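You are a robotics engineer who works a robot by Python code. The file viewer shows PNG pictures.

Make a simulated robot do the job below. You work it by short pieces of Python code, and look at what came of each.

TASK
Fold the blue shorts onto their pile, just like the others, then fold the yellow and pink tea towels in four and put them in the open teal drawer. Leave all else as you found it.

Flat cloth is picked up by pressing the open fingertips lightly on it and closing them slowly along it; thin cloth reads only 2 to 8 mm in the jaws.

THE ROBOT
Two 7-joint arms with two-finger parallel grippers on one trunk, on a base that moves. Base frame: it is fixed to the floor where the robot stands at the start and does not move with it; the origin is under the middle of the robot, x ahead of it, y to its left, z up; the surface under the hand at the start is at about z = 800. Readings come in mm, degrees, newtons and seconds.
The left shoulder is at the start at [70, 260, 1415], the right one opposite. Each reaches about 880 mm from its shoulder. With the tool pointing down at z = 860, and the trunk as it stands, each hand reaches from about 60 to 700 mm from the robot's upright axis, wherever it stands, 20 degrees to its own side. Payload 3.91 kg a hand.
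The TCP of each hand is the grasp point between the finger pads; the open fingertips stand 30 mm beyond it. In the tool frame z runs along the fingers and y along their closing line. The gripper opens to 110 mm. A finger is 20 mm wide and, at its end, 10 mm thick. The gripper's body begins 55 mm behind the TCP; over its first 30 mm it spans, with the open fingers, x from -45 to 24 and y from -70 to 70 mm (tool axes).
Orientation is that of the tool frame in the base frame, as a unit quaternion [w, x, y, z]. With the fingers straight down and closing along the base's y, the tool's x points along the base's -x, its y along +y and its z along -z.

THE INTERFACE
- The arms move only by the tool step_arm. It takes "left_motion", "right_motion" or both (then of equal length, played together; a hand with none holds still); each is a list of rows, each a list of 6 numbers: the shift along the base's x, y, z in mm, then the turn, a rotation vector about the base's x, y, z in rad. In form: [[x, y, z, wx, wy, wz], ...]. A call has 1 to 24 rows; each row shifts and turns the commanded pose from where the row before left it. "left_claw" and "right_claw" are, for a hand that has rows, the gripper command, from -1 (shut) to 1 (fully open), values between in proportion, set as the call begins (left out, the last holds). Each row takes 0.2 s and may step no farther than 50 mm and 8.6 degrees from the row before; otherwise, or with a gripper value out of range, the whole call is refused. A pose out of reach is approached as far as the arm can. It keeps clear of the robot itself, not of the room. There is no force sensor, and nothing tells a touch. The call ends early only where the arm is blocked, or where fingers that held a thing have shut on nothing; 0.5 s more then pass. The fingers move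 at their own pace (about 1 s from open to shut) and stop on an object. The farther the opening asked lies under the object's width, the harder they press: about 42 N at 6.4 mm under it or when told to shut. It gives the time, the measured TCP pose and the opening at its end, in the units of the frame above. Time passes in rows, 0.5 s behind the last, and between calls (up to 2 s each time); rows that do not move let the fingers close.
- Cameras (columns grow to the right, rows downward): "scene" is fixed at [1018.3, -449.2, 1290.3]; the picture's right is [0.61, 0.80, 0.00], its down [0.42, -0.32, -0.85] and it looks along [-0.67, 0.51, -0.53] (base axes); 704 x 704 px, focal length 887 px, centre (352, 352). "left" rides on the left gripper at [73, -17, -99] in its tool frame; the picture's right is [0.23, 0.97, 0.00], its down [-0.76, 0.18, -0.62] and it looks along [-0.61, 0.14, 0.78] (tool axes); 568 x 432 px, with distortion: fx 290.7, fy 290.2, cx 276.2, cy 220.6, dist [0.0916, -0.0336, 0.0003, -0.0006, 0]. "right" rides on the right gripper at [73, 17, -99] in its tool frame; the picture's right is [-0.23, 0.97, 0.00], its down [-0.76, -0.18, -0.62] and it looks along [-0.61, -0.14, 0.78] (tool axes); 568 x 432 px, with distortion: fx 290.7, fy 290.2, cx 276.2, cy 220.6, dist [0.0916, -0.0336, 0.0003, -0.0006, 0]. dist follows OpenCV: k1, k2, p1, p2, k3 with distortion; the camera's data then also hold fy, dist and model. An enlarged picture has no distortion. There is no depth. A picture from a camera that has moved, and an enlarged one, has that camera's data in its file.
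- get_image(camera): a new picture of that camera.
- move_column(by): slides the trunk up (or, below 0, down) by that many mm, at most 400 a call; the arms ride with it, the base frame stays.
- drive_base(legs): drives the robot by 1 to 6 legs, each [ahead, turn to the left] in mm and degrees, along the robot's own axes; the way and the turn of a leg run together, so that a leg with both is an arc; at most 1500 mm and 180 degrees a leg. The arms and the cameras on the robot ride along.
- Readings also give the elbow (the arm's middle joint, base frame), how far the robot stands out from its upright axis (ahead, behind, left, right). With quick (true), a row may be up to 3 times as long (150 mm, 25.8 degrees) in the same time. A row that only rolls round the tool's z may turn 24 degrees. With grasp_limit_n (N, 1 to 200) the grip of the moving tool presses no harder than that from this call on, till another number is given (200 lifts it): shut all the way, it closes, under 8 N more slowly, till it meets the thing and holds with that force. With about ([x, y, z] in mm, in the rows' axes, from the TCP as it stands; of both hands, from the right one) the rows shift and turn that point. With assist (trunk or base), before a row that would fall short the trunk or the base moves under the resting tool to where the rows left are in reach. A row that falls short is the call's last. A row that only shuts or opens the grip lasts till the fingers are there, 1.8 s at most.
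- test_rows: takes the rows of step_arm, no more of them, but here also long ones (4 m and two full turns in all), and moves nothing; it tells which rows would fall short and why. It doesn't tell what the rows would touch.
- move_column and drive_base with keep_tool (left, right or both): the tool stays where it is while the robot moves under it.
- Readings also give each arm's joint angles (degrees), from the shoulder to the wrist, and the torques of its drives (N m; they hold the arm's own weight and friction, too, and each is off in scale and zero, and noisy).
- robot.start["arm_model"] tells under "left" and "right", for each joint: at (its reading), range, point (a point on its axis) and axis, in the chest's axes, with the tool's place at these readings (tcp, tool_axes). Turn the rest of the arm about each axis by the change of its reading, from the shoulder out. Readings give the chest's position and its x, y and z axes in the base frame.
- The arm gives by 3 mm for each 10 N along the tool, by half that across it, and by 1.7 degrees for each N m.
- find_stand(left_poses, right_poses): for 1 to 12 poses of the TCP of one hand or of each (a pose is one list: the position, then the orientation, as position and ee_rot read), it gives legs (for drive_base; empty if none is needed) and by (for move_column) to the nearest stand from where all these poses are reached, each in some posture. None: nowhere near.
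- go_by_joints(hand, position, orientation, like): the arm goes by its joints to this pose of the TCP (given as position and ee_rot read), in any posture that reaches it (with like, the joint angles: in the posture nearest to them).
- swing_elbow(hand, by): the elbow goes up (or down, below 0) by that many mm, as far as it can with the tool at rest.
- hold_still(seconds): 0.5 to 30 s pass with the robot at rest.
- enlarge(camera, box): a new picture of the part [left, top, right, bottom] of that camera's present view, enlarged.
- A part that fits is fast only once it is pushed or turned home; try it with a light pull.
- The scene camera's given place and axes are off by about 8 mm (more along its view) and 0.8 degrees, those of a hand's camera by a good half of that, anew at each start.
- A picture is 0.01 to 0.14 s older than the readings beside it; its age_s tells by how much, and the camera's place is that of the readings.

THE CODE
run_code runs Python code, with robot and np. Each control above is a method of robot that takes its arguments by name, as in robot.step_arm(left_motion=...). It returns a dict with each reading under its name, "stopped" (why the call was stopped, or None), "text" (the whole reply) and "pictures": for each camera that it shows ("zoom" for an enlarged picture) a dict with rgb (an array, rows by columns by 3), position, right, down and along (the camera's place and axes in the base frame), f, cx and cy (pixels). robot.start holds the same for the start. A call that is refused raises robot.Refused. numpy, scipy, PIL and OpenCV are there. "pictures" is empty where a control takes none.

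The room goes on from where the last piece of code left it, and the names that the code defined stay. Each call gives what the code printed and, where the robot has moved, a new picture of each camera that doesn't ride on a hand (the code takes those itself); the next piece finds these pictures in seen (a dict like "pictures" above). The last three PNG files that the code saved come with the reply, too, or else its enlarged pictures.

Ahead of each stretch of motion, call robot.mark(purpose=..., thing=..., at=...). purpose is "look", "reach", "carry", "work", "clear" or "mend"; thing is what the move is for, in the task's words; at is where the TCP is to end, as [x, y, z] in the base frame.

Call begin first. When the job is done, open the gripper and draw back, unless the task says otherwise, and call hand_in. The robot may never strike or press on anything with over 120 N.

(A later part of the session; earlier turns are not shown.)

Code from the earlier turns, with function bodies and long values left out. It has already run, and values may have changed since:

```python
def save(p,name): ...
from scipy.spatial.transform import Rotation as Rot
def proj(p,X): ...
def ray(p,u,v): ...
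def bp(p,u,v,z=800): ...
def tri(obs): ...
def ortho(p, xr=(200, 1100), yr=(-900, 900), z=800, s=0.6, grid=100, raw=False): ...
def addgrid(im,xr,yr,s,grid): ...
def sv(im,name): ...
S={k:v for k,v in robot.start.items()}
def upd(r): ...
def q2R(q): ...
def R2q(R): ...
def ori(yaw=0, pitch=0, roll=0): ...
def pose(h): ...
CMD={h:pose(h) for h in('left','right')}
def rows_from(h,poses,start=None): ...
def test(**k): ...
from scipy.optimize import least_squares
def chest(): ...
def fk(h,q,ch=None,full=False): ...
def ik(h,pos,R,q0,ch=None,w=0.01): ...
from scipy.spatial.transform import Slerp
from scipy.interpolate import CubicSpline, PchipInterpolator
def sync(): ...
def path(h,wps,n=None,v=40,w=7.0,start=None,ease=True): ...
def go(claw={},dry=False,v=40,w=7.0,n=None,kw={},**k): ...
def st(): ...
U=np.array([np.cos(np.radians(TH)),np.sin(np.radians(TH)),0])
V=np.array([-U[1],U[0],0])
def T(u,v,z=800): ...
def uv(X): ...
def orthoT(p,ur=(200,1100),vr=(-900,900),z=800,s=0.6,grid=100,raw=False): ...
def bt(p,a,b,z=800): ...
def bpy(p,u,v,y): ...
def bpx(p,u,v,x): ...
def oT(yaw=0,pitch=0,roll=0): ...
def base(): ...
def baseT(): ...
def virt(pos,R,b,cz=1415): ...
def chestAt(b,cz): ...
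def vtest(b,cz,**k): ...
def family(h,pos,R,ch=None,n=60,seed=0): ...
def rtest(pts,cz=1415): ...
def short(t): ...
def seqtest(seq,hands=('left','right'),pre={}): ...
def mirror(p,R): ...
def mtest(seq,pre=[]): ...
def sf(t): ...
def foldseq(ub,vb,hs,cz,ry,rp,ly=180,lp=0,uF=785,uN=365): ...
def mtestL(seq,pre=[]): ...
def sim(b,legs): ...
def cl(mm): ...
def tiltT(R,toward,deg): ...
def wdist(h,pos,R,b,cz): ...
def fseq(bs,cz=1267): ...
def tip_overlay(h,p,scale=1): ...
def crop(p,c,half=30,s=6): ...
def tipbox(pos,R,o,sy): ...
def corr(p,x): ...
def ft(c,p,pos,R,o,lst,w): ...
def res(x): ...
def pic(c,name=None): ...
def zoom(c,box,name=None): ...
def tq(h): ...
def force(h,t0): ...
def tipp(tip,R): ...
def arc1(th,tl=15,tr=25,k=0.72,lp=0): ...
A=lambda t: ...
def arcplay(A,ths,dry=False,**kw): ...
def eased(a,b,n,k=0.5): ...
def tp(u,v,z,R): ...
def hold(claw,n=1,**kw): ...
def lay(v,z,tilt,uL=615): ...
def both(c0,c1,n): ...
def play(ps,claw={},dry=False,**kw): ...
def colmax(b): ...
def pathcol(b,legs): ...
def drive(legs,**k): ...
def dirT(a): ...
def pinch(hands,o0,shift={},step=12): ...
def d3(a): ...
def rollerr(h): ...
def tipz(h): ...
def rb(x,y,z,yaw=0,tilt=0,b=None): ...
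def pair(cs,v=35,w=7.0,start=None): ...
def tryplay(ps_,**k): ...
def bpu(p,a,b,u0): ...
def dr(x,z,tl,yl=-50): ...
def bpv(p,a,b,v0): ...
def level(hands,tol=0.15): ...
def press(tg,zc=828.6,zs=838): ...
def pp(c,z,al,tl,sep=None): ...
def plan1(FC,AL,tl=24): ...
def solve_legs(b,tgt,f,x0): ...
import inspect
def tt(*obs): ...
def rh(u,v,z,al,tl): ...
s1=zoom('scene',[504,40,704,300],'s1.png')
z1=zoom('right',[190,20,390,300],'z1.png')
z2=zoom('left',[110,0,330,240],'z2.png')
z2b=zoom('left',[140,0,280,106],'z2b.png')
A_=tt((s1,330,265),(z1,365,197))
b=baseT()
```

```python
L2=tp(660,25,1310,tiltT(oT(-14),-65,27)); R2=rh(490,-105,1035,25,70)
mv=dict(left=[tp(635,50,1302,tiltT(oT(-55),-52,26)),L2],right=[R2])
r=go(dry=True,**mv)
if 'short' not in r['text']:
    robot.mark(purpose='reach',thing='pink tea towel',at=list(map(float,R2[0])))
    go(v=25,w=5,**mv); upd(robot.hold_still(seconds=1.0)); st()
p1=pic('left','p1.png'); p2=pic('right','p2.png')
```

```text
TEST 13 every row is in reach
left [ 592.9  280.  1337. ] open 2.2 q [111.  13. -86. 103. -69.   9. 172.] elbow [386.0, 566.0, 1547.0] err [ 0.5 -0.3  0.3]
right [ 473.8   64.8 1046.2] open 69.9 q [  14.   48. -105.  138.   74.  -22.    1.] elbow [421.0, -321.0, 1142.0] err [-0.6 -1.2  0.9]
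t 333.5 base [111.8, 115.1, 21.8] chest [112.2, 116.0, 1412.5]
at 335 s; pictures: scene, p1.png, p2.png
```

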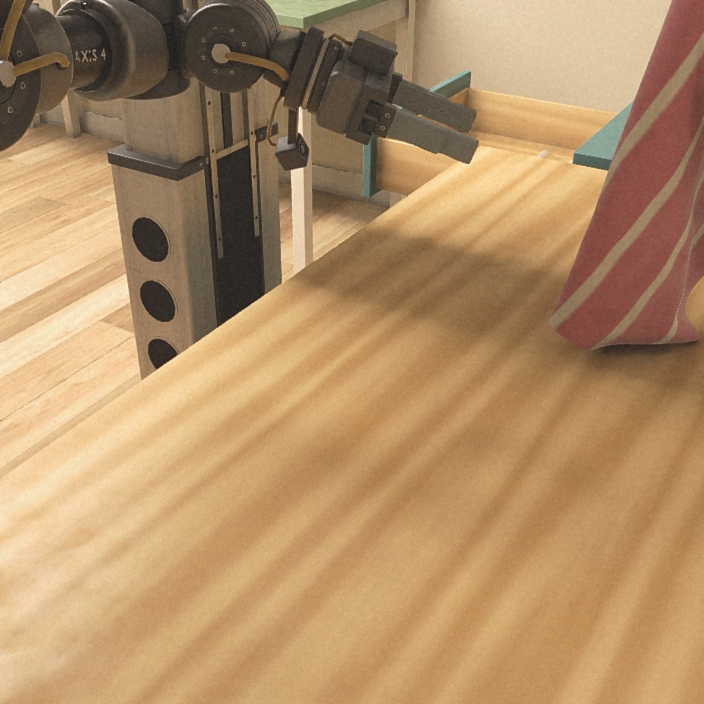

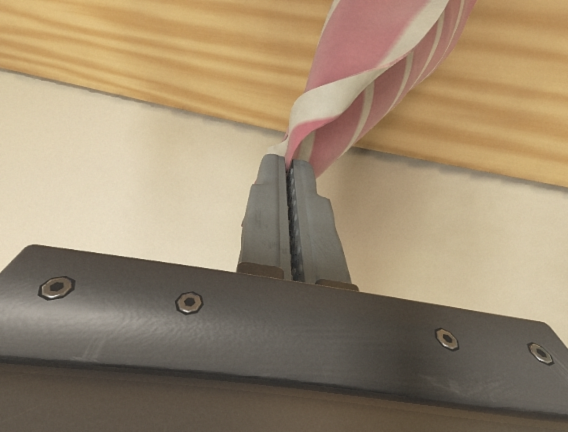

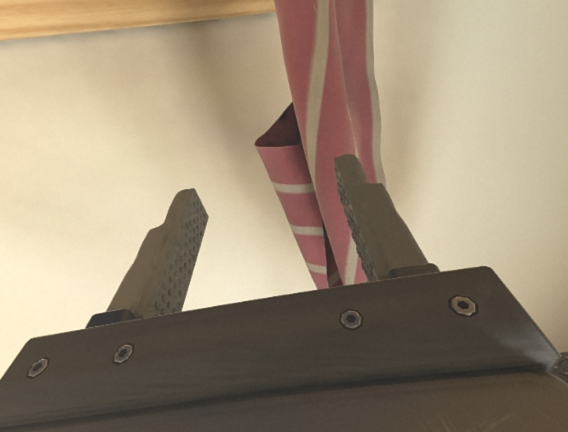

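```python
z1=zoom('right',[215,70,395,300],'z1.png')
z2=zoom('left',[260,0,490,190],'z2.png')
s1=zoom('scene',[504,100,704,360],'s1.png')
for p in (s1,z1,z2): print(uv(p['position']).round())
for q in [(255,146),(300,145),(293,103),(330,285)]:
    d=ray(p2,*q); print(q,np.round([d@U,d@V,d[2]],3), np.round(uv(p2['position']+d*330)))
```

```text
[ 775. -807. 1289.]
[ 346. -148. 1004.]
[ 566.   69. 1409.]
(255, 146) [0.959 0.278 0.057] [ 662.  -56. 1023.]
(300, 145) [0.906 0.414 0.086] [ 645.  -12. 1033.]
(293, 103) [ 0.908  0.418 -0.043] [645. -10. 990.]
(330, 285) [0.765 0.36  0.534] [ 598.  -29. 1181.]
at 336 s; pictures: z1.png, z2.png, s1.png
```

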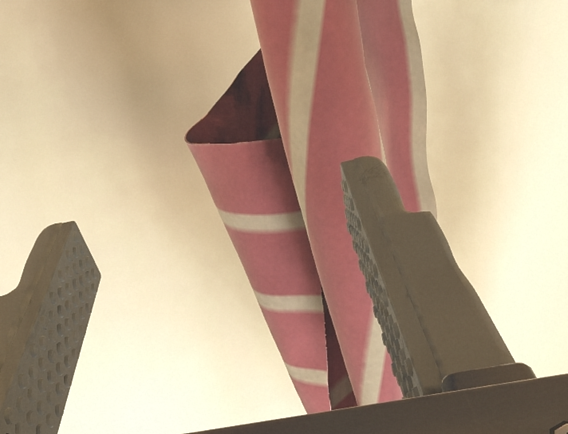

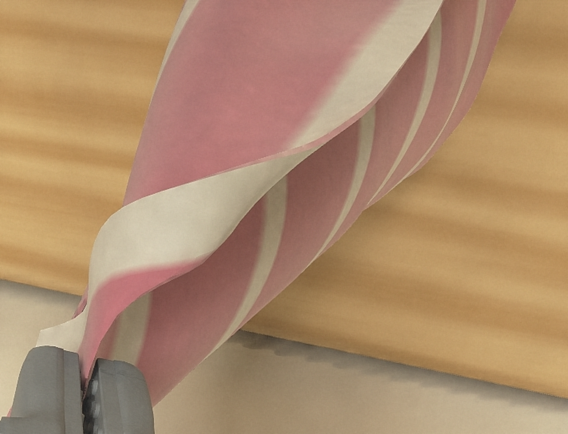

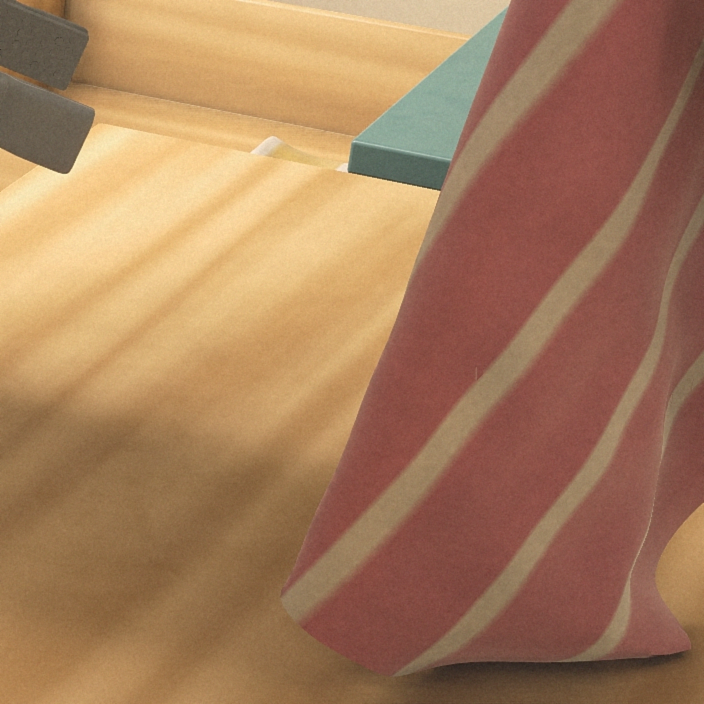

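```python
za=z1; pa=p2
# distance from the stripe spacing along the bend
rs=[ray(za,*q) for q in [(187,141),(220,218),(258,298),(286,370)]]
Bp=T(660,25,1305)
def res(t):
    X=[za['position']+a*r for a,r in zip(t,rs)]
    return [np.linalg.norm(X[2]-X[1])-58.5,np.linalg.norm(X[3]-X[2])-58,*(np.cross(X[1]-X[0],X[3]-X[0])/300),*(np.cross(X[2]-X[0],X[3]-X[0])/300),*(np.cross(Bp-X[0],X[3]-X[0])/3000)]
t=least_squares(res,[400]*4).x; print(t,[uv(za['position']+a*r).round() for a,r in zip(t,rs)])
F0=uv(za['position']+t[0]*rs[0])
R3=rh(F0[0]-12,F0[1]-85,F0[2]+32,82,77)
mv=dict(right=[rh(600,-150,1048,58,74),R3])
r=go(dry=True,right=mv['right']+[rh(F0[0],F0[1]+25,F0[2]+12,88,77)])
```

```text
[319.9475694  330.87271498 352.88351319 382.033595  ] [array([ 653.,  -61., 1023.]), array([ 655.,  -51., 1070.]), array([ 658.,  -38., 1127.]), array([ 661.,  -29., 1184.])]
TEST 12 every row is in reach
at 336 s; pictures: scene
```

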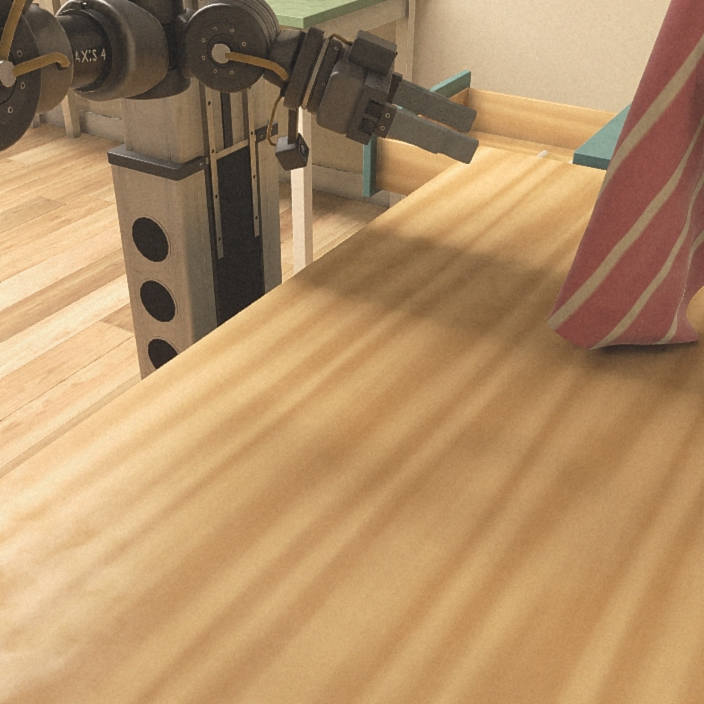

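```python
R3=rh(685,-140,1058,80,77)
mv=dict(right=[rh(590,-150,1048,55,74),R3])
r=go(dry=True,right=mv['right']+[rh(725,-15,1040,88,77)])
if 'short' not in r['text']:
    robot.mark(purpose='reach',thing='pink tea towel',at=list(map(float,R3[0])))
    go(v=30,w=6,**mv); st()
p1=pic('left','p1.png'); p2=pic('right','p2.png')
```

```text
TEST 12 every row is in reach
left [ 593.3  280.4 1336.8] open 2.2 q [111.  13. -86. 103. -69.   9. 172.] elbow [386.0, 566.0, 1547.0] err [0.9 0.1 0.1]
right [ 693.5   98.7 1066. ] open 69.9 q [  62.   53. -103.   85.    4.   44.   57.] elbow [581.0, -285.0, 1290.0] err [-0.1 -0.2  1.3]
t 338.7 base [111.7, 115.1, 21.8] chest [112.7, 116.4, 1412.4]
at 340 s; pictures: scene, p1.png, p2.png
```

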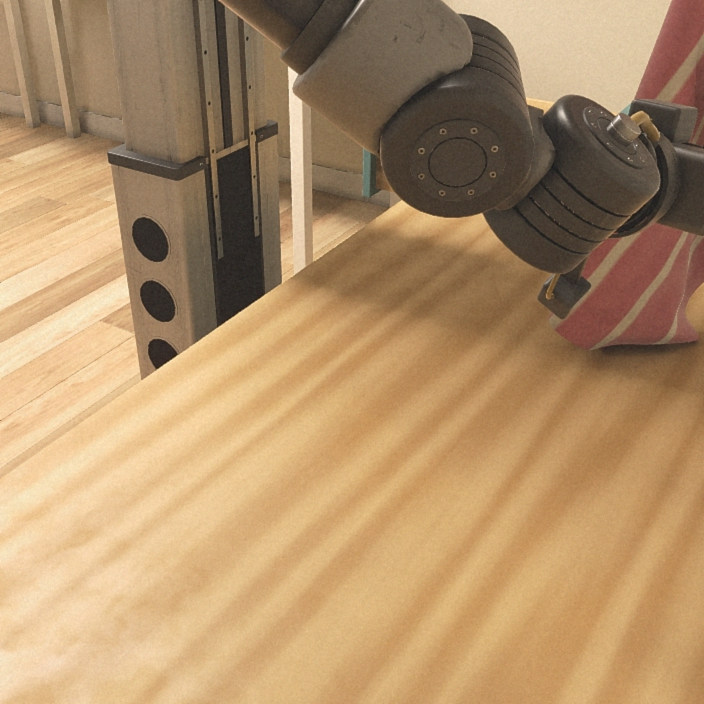

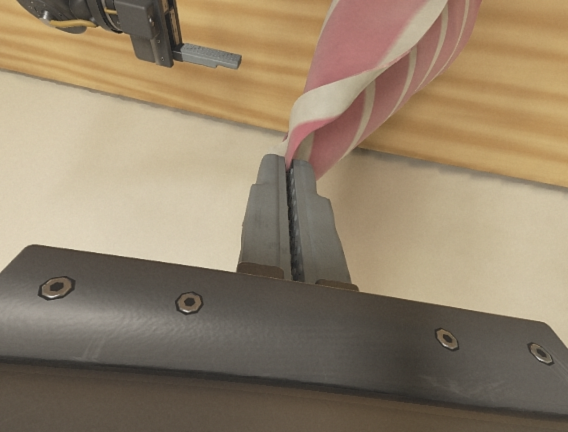

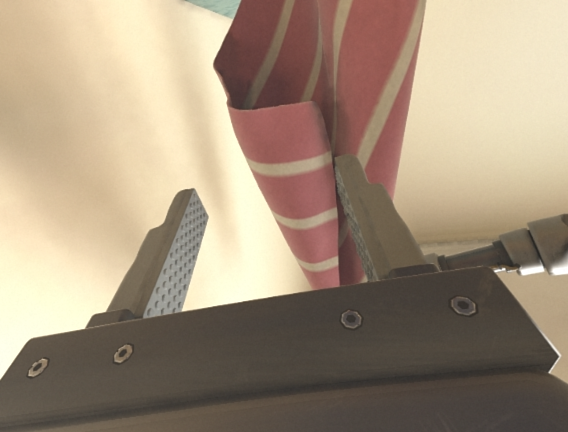

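```python
zb=zoom('right',[190,20,400,240],'zb.png')
zc=zoom('right',[270,70,365,170],'zc.png')
print(uv(zb['position']).round())
```

```text
[ 637. -277. 1010.]
at 340 s; pictures: zb.png, zc.png
```

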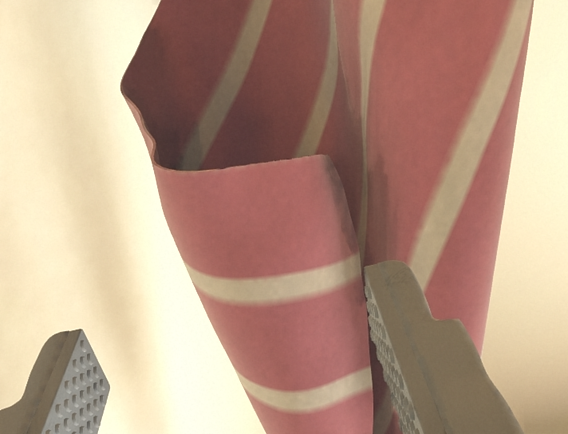

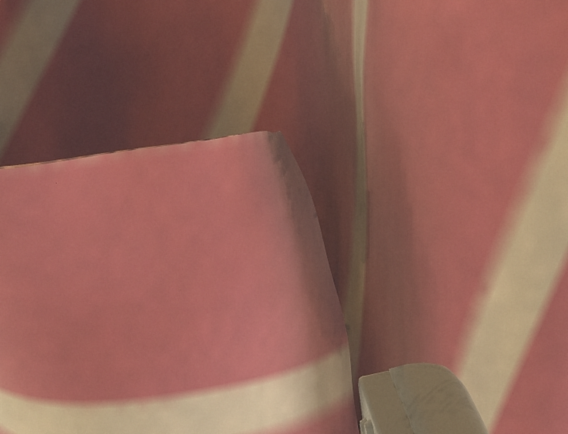

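```python
def az(p,c,r):
    d=ray(p,c,r); return np.round([np.degrees(np.arctan2(d@V,d@U)),d[2]/np.hypot(d[0],d[1])],3)
print('za',uv(za['position']).round(1))
for q in [(187,141),(230,144),(282,140),(261,48),(220,218),(303,221),(258,298),(323,303),(286,370),(328,378)]: print(q,az(za,*q))
print('zb',uv(zb['position']).round(1))
for q in [(158,167),(190,171),(250,164),(329,155),(122,90),(160,0),(190,277),(240,292),(360,264),(243,385),(372,378)]: print(q,az(zb,*q))
tt((za,187,141),(zb,185,170)); tt((za,187,141),(zb,158,167)); tt((za,220,218),(zb,215,290))
tt((za,323,303),(zb,372,378)); tt((za,245,65),(zb,122,90))
```

```text
za [ 345.8 -148.3 1004.4]
(187, 141) [15.91   0.057]
(230, 144) [20.03   0.079]
(282, 140) [25.182  0.092]
(261, 48) [24.848 -0.061]
(220, 218) [17.367  0.202]
(303, 221) [25.761  0.241]
(258, 298) [19.429  0.37 ]
(323, 303) [26.27   0.406]
(286, 370) [20.774  0.533]
(328, 378) [25.298  0.567]
zb [ 637.3 -277.3 1010.2]
(158, 167) [6.8679e+01 4.6000e-02]
(190, 171) [7.1372e+01 6.4000e-02]
(250, 164) [7.6807e+01 7.6000e-02]
(329, 155) [83.886  0.09 ]
(122, 90) [67.496 -0.069]
(160, 0) [72.487 -0.165]
(190, 277) [68.794  0.226]
(240, 292) [73.171  0.273]
(360, 264) [85.145  0.27 ]
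(243, 385) [71.136  0.445]
(372, 378) [84.617  0.485]
[ 718.4  -42.1 1025.9] [[np.float64(-0.2), np.float64(-0.9)], [np.float64(0.3), np.float64(1.7)]]
[ 730.3  -38.7 1024.6] [[np.float64(-0.9), np.float64(-3.7)], [np.float64(1.9), np.float64(6.7)]]
[ 723.1  -29.7 1081.3] [[np.float64(-0.3), np.float64(-4.4)], [np.float64(2.0), np.float64(6.9)]]
[ 664.3    8.7 1149. ] [[np.float64(-0.1), np.float64(0.7)], [np.float64(-0.5), np.float64(-0.7)]]
[764.5  29.9 986.5] [[np.float64(0.3), np.float64(1.3)], [np.float64(-0.8), np.float64(-2.0)]]
at 340 s; pictures: none, as the robot has not moved
```

```python
R4=rh(720,-19,1042,95,79)
mv=dict(right=[rh(722,-70,1051,92,78),R4])
r=go(dry=True,**mv)
if 'short' not in r['text']:
    robot.mark(purpose='reach',thing='pink tea towel',at=list(map(float,R4[0])))
    go(v=22,w=5,claw={'right':cl(76)},**mv); st()
p2=pic('right','p2.png')
```

```text
TEST 4 every row is in reach
left [ 593.   280.1 1337. ] open 2.2 q [111.  13. -86. 103. -69.   9. 172.] elbow [386.0, 566.0, 1547.0] err [ 0.6 -0.2  0.3]
right [ 687.2  226.1 1049. ] open 75.8 q [  64.   31. -103.   64.   -2.   57.   56.] elbow [617.0, -146.0, 1259.0] err [-0.6 -0.4  1.3]
t 341.9 base [111.8, 115.1, 21.8] chest [112.4, 116.1, 1412.4]
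at 343 s; pictures: scene, p2.png
```

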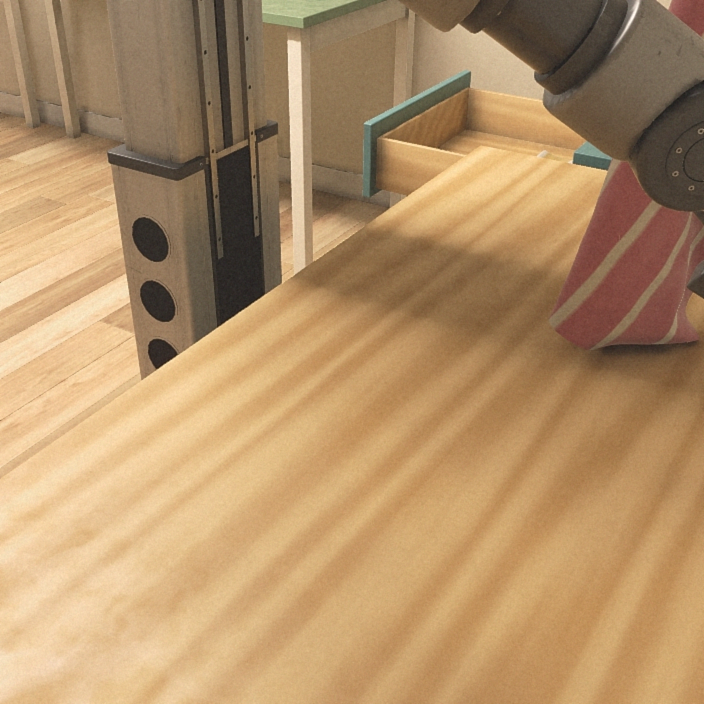

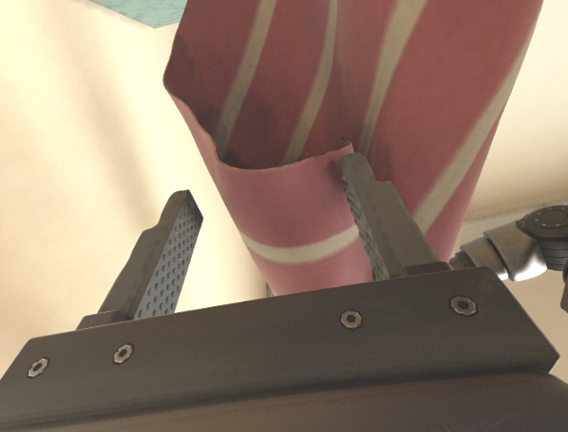

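```python
zd=zoom('right',[150,60,400,300],'zd.png')
print(uv(p2['position']).round(1))
for q in [(219,162),(235,168),(255,169),(280,166),(310,158),(348,146),(165,78),(210,135)]: print(q,az(p2,*q))
for q in [(235,168),(255,169),(280,166)]: tt((za,187,141),(p2,*q))
tt((zb,329,155),(p2,348,144)); tt((zb,122,90),(p2,165,78))
p,R=pose('right'); print([uv(p+R.apply([x,y,30])).round(1) for x in(-10,10) for y in(-38,38)])
```

```text
[ 708.3 -161.7  989.7]
(219, 162) [78.194  0.229]
(235, 168) [80.779  0.264]
(255, 169) [84.532  0.287]
(280, 166) [89.552  0.299]
(310, 158) [95.716  0.296]
(348, 146) [103.169   0.282]
(165, 78) [ 7.436e+01 -4.100e-02]
(210, 135) [78.243  0.139]
[ 728.4  -38.7 1025. ] [[np.float64(0.0), np.float64(-3.2)], [np.float64(1.3), np.float64(5.0)]]
[ 719.9  -41.4 1025.6] [[np.float64(0.0), np.float64(-1.6)], [np.float64(0.6), np.float64(2.5)]]
[ 709.2  -44.5 1025.4] [[np.float64(0.0), np.float64(-0.8)], [np.float64(0.3), np.float64(1.4)]]
[ 668.2    7.5 1036.9] [[np.float64(-0.9), np.float64(2.0)], [np.float64(0.5), np.float64(-1.5)]]
[760.5  22.  985. ] [[np.float64(-0.8), np.float64(-7.2)], [np.float64(1.1), np.float64(6.4)]]
[array([ 757. ,  -13.9, 1052.9]), array([ 681.2,  -20.5, 1053.2]), array([ 757.2,  -17.7, 1033.3]), array([ 681.5,  -24.4, 1033.6])]
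at 343 s; pictures: zd.png
```

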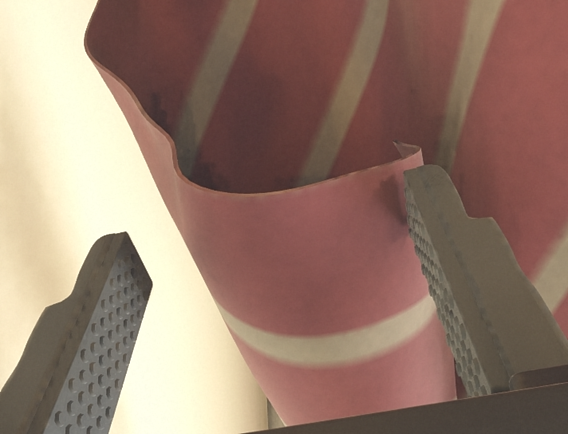

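```python
robot.mark(purpose='work',thing='pink tea towel',at=list(map(float,CMD['right'][0])))
hold({'right':-1},n=5); st()
p2=pic('right','p2.png')
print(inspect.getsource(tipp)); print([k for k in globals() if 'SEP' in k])
```

```text
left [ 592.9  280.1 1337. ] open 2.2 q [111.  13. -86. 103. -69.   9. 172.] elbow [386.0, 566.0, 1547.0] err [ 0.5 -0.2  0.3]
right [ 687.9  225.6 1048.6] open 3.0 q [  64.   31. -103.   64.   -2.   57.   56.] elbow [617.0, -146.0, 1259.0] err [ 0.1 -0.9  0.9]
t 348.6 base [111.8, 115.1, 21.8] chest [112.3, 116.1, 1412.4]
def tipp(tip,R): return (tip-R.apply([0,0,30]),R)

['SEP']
at 349 s; pictures: scene, p2.png
```

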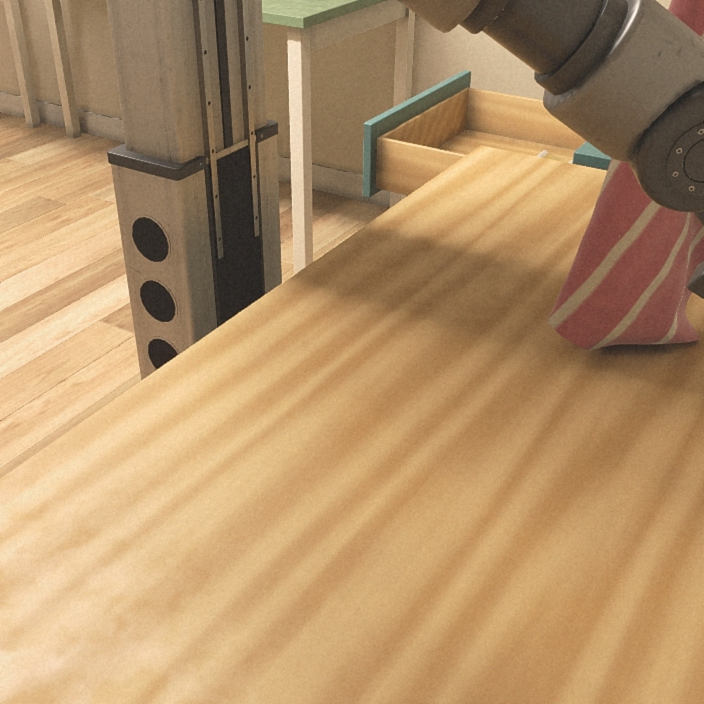

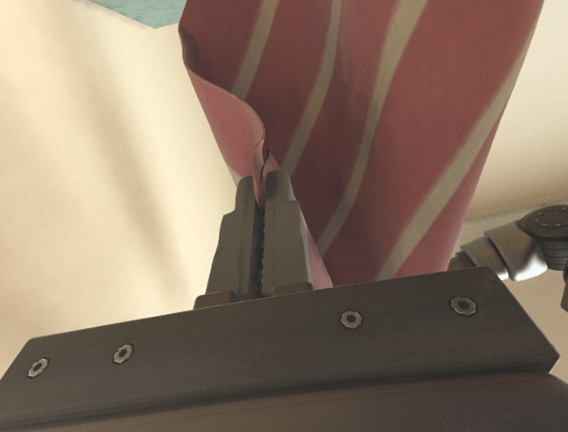

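```python
def tipof(c): return c[0]+c[1].apply([0,0,30])
def pair3(cs,v=35,w=7.0,start=None):
    cs=[start or (CMD['left'],CMD['right'])]+list(cs)
    tips=[[tipof(a) for a in c] for c in cs]
    M=np.array([(a+b)/2 for a,b in tips]); D=np.array([a-b for a,b in tips]); Ln=np.linalg.norm(D,axis=1)
    seg=[max(max(np.linalg.norm(cs[i+1][k][0]-cs[i][k][0])/v,np.degrees((cs[i+1][k][1]*cs[i][k][1].inv()).magnitude())/w) for k in(0,1)) for i in range(len(cs)-1)]
    t=np.r_[0,np.cumsum(np.maximum(seg,1e-3))]; f=PchipInterpolator(t,np.c_[M,D,Ln]); sl=[Slerp(t,Rot.concatenate([c[k][1] for c in cs])) for k in(0,1)]
    n=max(2,int(np.ceil(t[-1])))
    while True:
        out={'left':[],'right':[]}
        for s in np.clip(eased(0,t[-1],n,0.35),0,t[-1]):
            q=f(s); d=q[3:6]/np.linalg.norm(q[3:6])*q[6]
            out['left'].append(tipp(q[:3]+d/2,sl[0](s))); out['right'].append(tipp(q[:3]-d/2,sl[1](s)))
        rw=np.vstack([rows_from(h,out[h],cs[0][k]) for k,h in enumerate(out)])
        if np.linalg.norm(rw[:,:3],axis=1).max()<=min(49,v*1.25) and np.degrees(np.linalg.norm(rw[:,3:],axis=1).max())<=8.5: return out
        n+=1
print('span now',np.linalg.norm(tipof(CMD['left'])-tipof(CMD['right'])))
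b=baseT(); YL,YR=128,-146
def two(l,r_,yl=-125): return (rb(l[0],YL,l[1],yl,l[2]),rb(r_[0],YR,r_[1],90,r_[2]))
mid=(rb(545,45,1325,-70,22),(lambda p:p)(tp(*(b[:2]+[572,-150]),1130,tiltT(tiltT(oT(92),92,42),0,15))))
H1=two((575,1325,42),(575,1272,42))
lay=[two((780,1295,60),(780,1242,60)),two((775,1250,60),(775,1197,60)),two((690,1175,55),(700,1125,55)),two((495,990,42),(522,950,38)),two((385,900,34),(425,893,15)),two((300,855,26),(345,880,-12)),two((275,812,20),(335,815,-10))]
for c in [mid,H1]+lay: print(round(np.linalg.norm(tipof(c[0])-tipof(c[1]))),end=' ')
print()
print(seqtest([(b,S['chest position'][2],*c) for c in [mid,H1]+lay]))
```

```text
span now 278.1366570590794
275 279 279 279 279 278 277 279 281 
every row is in reach
at 349 s; pictures: scene
```

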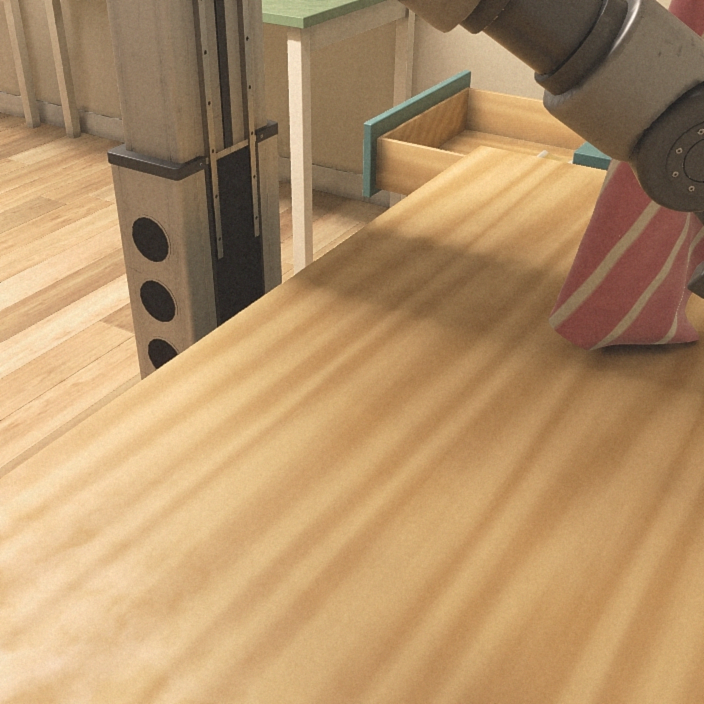

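```python
robot.mark(purpose='work',thing='pink tea towel',at=list(map(float,H1[1][0])))
ok=tryplay(pair3([mid,H1],v=28,w=6)); print(ok)
upd(robot.hold_still(seconds=0.7)); st()
p1=pic('left','p1.png'); p2=pic('right','p2.png')
```

```text
TEST 21 every row is in reach
True
left [ 579.7  440.8 1347.9] open 2.2 q [ 133.   16. -117.  122.  -67.  -13.   68.] elbow [317.0, 557.0, 1655.0] err [-0.   1.2  0.6]
right [ 680.   184.9 1295.2] open 3.0 q [ 128.   16. -122.  124.  -64.  -21.  104.] elbow [584.0, -62.0, 1627.0] err [-1.3 -0.3  0.9]
t 355.1 base [111.8, 115.1, 21.8] chest [112.2, 116.3, 1412.8]
at 355 s; pictures: scene, p1.png, p2.png
```

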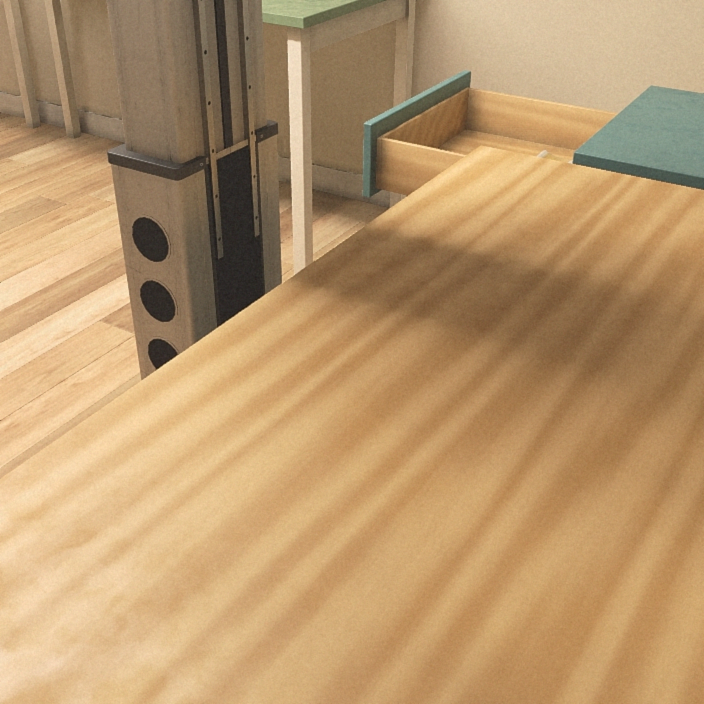

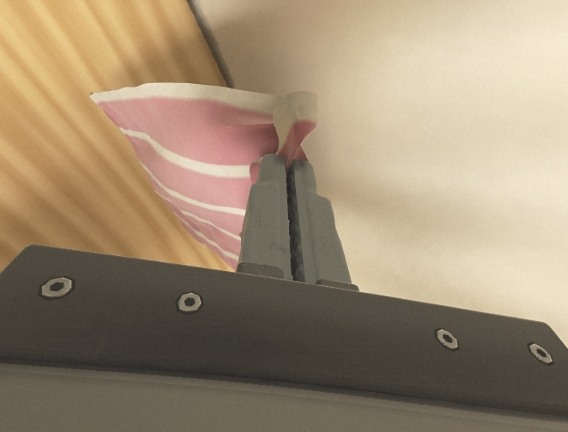

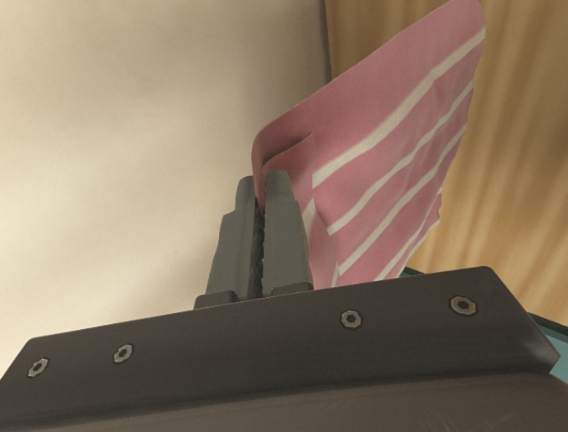

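```python
robot.mark(purpose='carry',thing='pink tea towel',at=list(map(float,lay[5][0][0])))
ok=tryplay(pair3(lay[:6],v=28,w=6)); print(ok); st()
p1=pic('left','p1.png'); p2=pic('right','p2.png')
s1=zoom('scene',[330,170,704,440],'s1.png')
```

```text
TEST 33 every row is in reach
True
left [332.7 340.6 882.1] open 2.2 q [  64.  -11. -147.  116.  -83.  -62.  115.] elbow [410.0, 420.0, 1226.0] err [2.  0.3 0.1]
right [491.6 108.  910.9] open 3.0 q [  72.   18. -119.  103.  -61.  -12.   84.] elbow [628.0, -56.0, 1288.0] err [-0.5 -1.7  1.6]
t 364.1 base [111.8, 115.1, 21.8] chest [112.3, 116.1, 1413.1]
at 365 s; pictures: scene, p1.png, p2.png, s1.png
```

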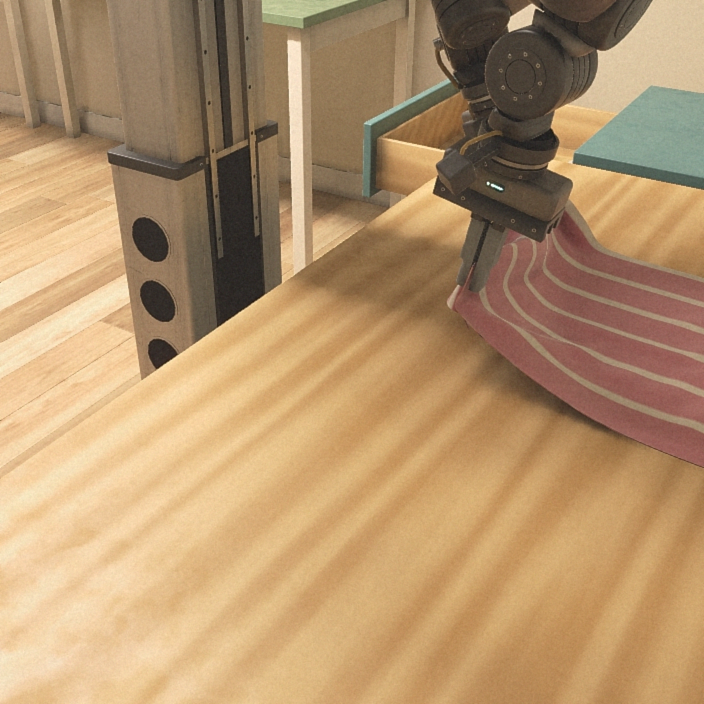

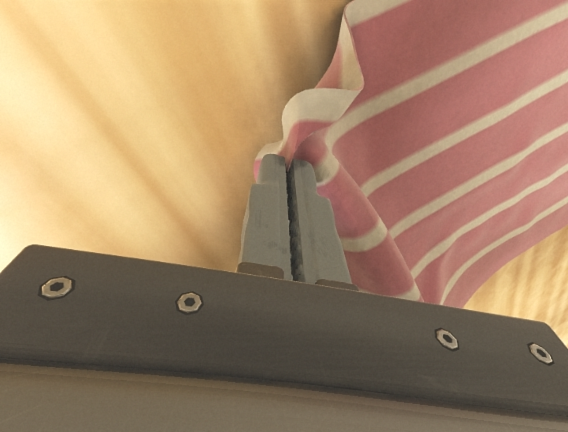

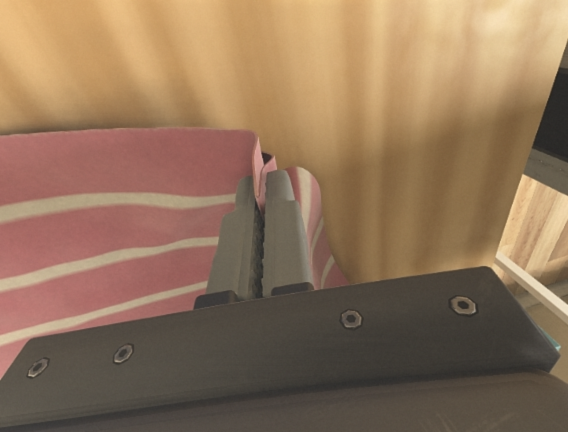

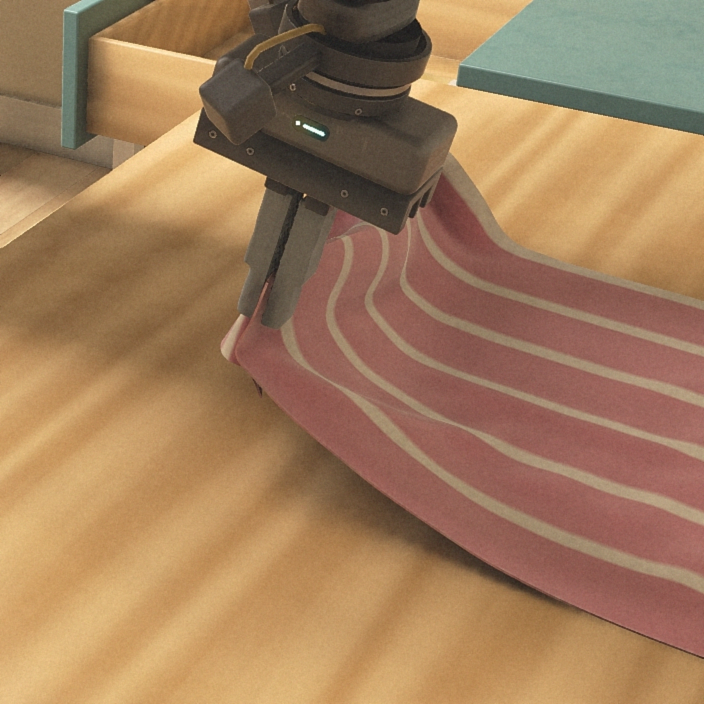

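```python
s2=zoom('scene',[410,230,530,350],'s2.png'); z2=zoom('right',[215,105,360,300],'z2.png'); z3=zoom('left',[220,0,460,320],'z3.png')
print(uv(tipof(pose('right'))).round(1), proj(s2,tipof(pose('right'))))
```

```text
[490.  -84.5 881.5] [351.0750353  314.99762499]
at 365 s; pictures: s2.png, z2.png, z3.png
```

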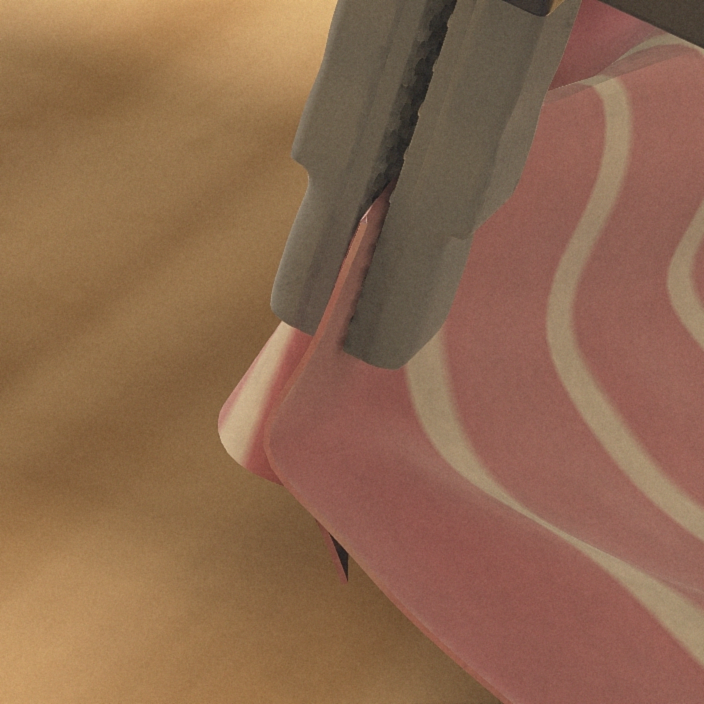

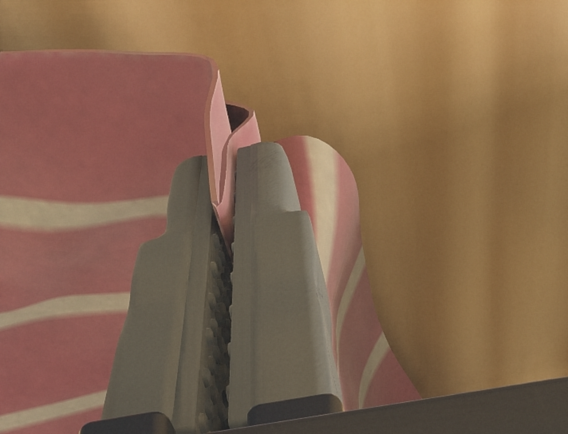

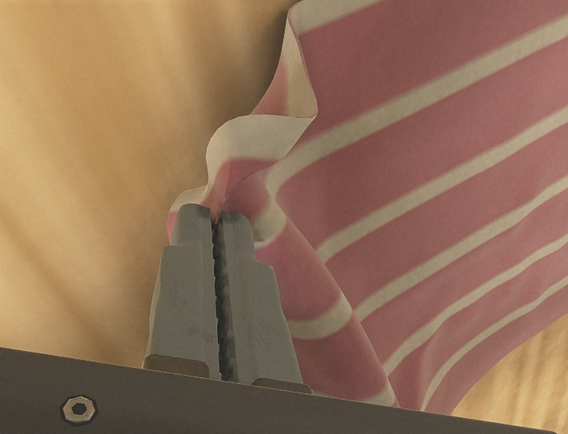

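```python
c1=(rb(275,125,835,-128,14),rb(335,-146,876,90,-38)); c2=(rb(258,123,812,-132,4),rb(330,-146,832,90,-42))
ps=pair3([c1,c2],v=18,w=6)
robot.mark(purpose='carry',thing='pink tea towel',at=list(map(float,c2[1][0])))
print(tryplay(ps)); st()
p1=pic('left','p1.png'); p2=pic('right','p2.png')
s1=zoom('scene',[330,170,704,440],'s1.png')
```

```text
TEST 7 every row is in reach
True
left [304.7 324.  842.8] open 2.2 q [  59.    9. -129.  110.  -58.  -47.   57.] elbow [360.0, 534.0, 1203.0] err [ 0.8 -0.2  0.9]
right [490.2 108.8 856.4] open 3.0 q [  65.    4. -126.   60.  -67.   31.   57.] elbow [585.0, 20.0, 1235.0] err [-0.8 -0.4  2.1]
t 366.6 base [111.8, 115.1, 21.8] chest [112.3, 116.5, 1413.6]
at 367 s; pictures: scene, p1.png, p2.png, s1.png
```

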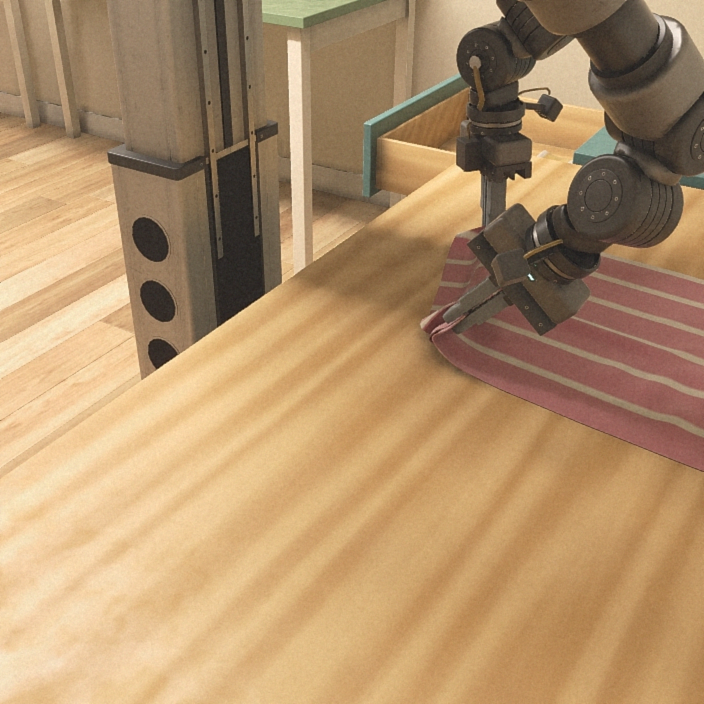

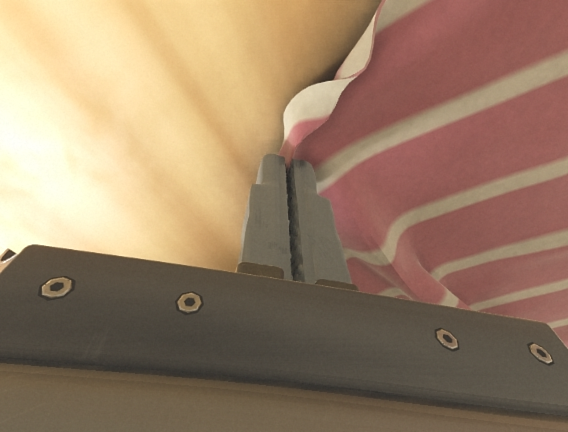

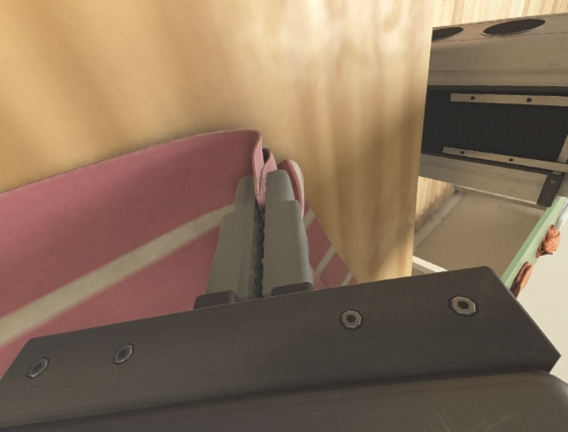

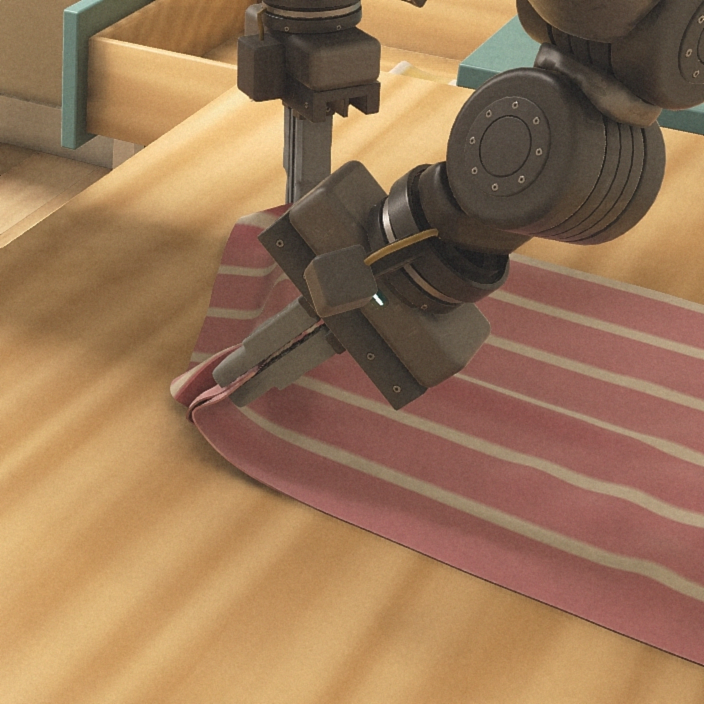

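```python
Lv=rb(490,185,1030,-90,0); Rv=rb(490,-195,1030,90,0)
mv=dict(left=[rb(258,125,850,-130,4),rb(330,150,960,-112,2),Lv],right=[rb(362,-148,872,90,-38),rb(420,-170,960,90,-18),Rv])
r=go(dry=True,**mv)
if 'short' not in r['text']:
    robot.mark(purpose='clear',thing='pink tea towel',at=list(map(float,Rv[0])))
    hold({'left':cl(30),'right':cl(30)},n=2)
    go(v=30,claw={'left':cl(44),'right':cl(44)},**mv); st()
p1=pic('left','p1.png'); p2=pic('right','p2.png')
sv(np.hstack([orthoT(p,(350,1000),(-160,300),801.6,1.3,50) for p in (p1,p2)]),'oa.png')
```

```text
TEST 10 every row is in reach
left [ 499.4  468.6 1061. ] open 44.0 q [  91.   25. -111.  104.  -70.   -4.   78.] elbow [362.0, 639.0, 1410.0] err [1.1 0.1 1. ]
right [ 638.8  114.6 1061.4] open 44.0 q [  93.   26. -114.  105.  -68.   -3.   78.] elbow [652.0, -100.0, 1418.0] err [-0.3 -1.   1.4]
t 370.7 base [111.7, 115.1, 21.8] chest [112.3, 116.0, 1413.4]
at 371 s; pictures: scene, p1.png, p2.png, oa.png
```

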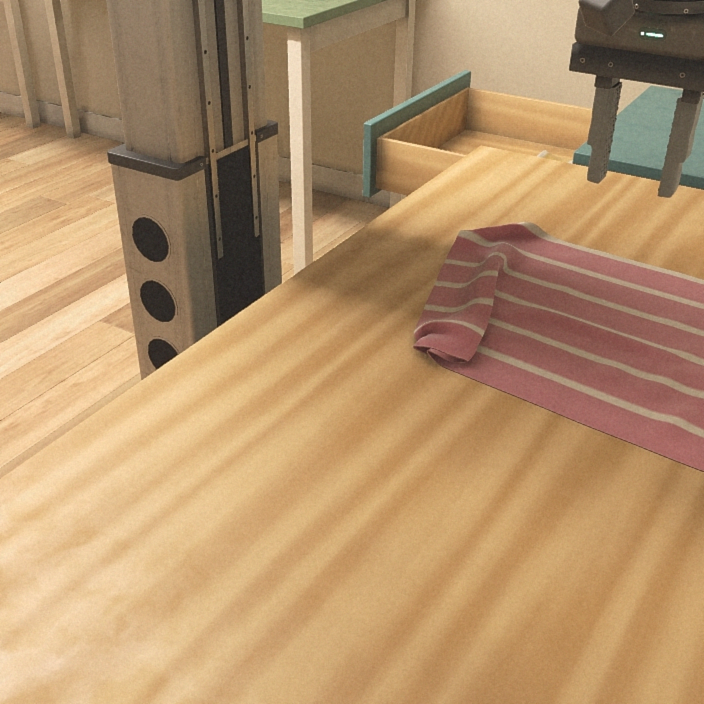

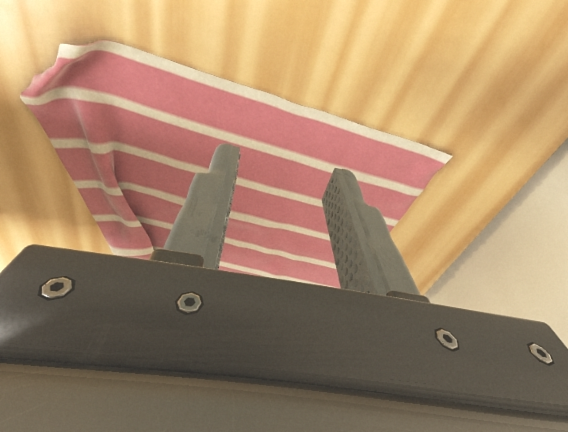

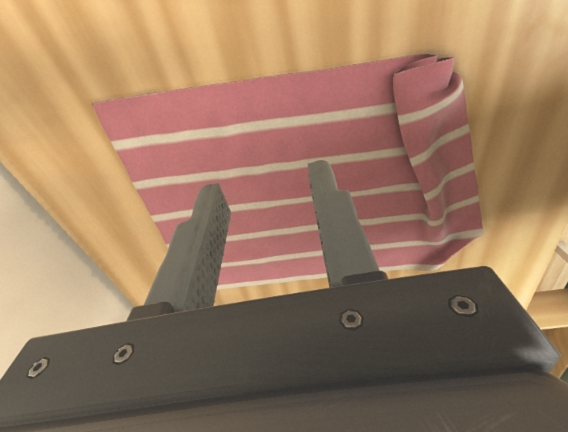

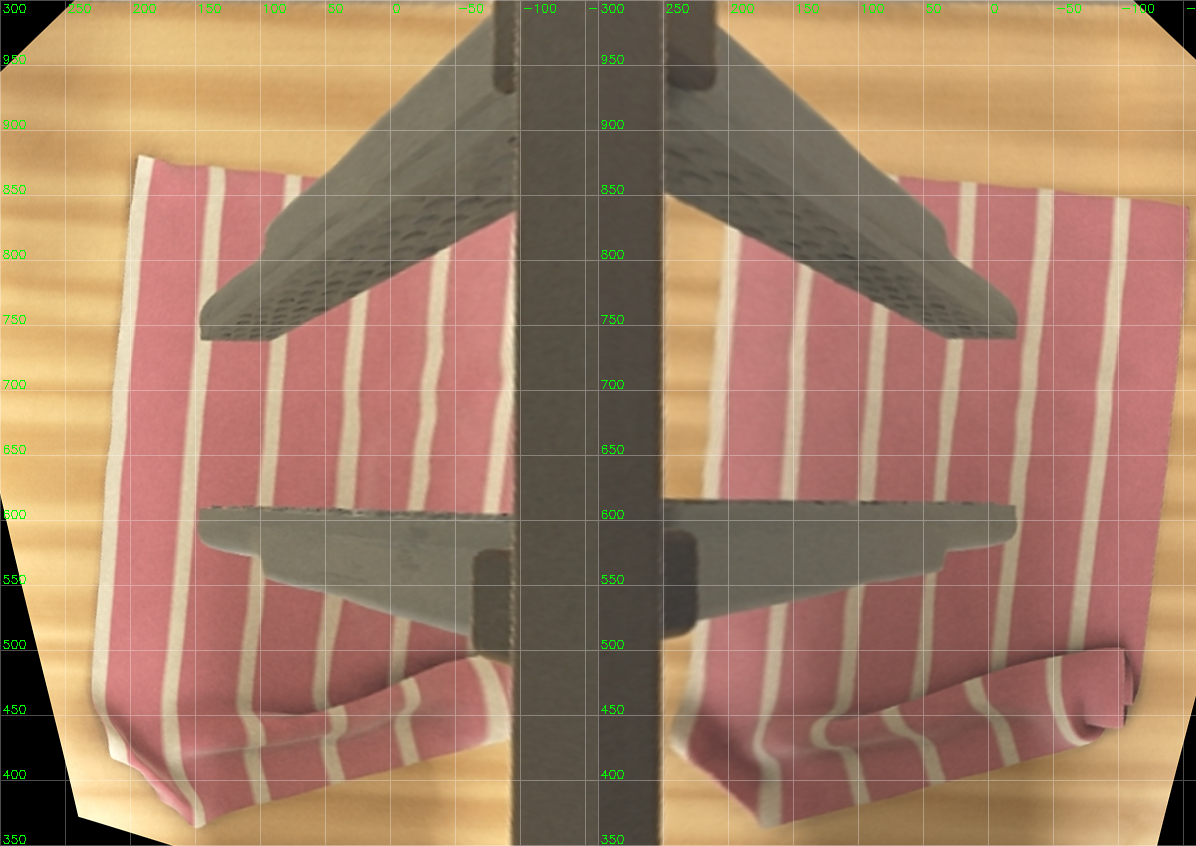

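```python
za=zoom('left',[5,25,205,235],'za.png'); zb=zoom('right',[370,120,510,290],'zb.png'); zs=zoom('scene',[405,205,565,365],'zs.png')
```

```text
at 371 s; pictures: za.png, zb.png, zs.png
```

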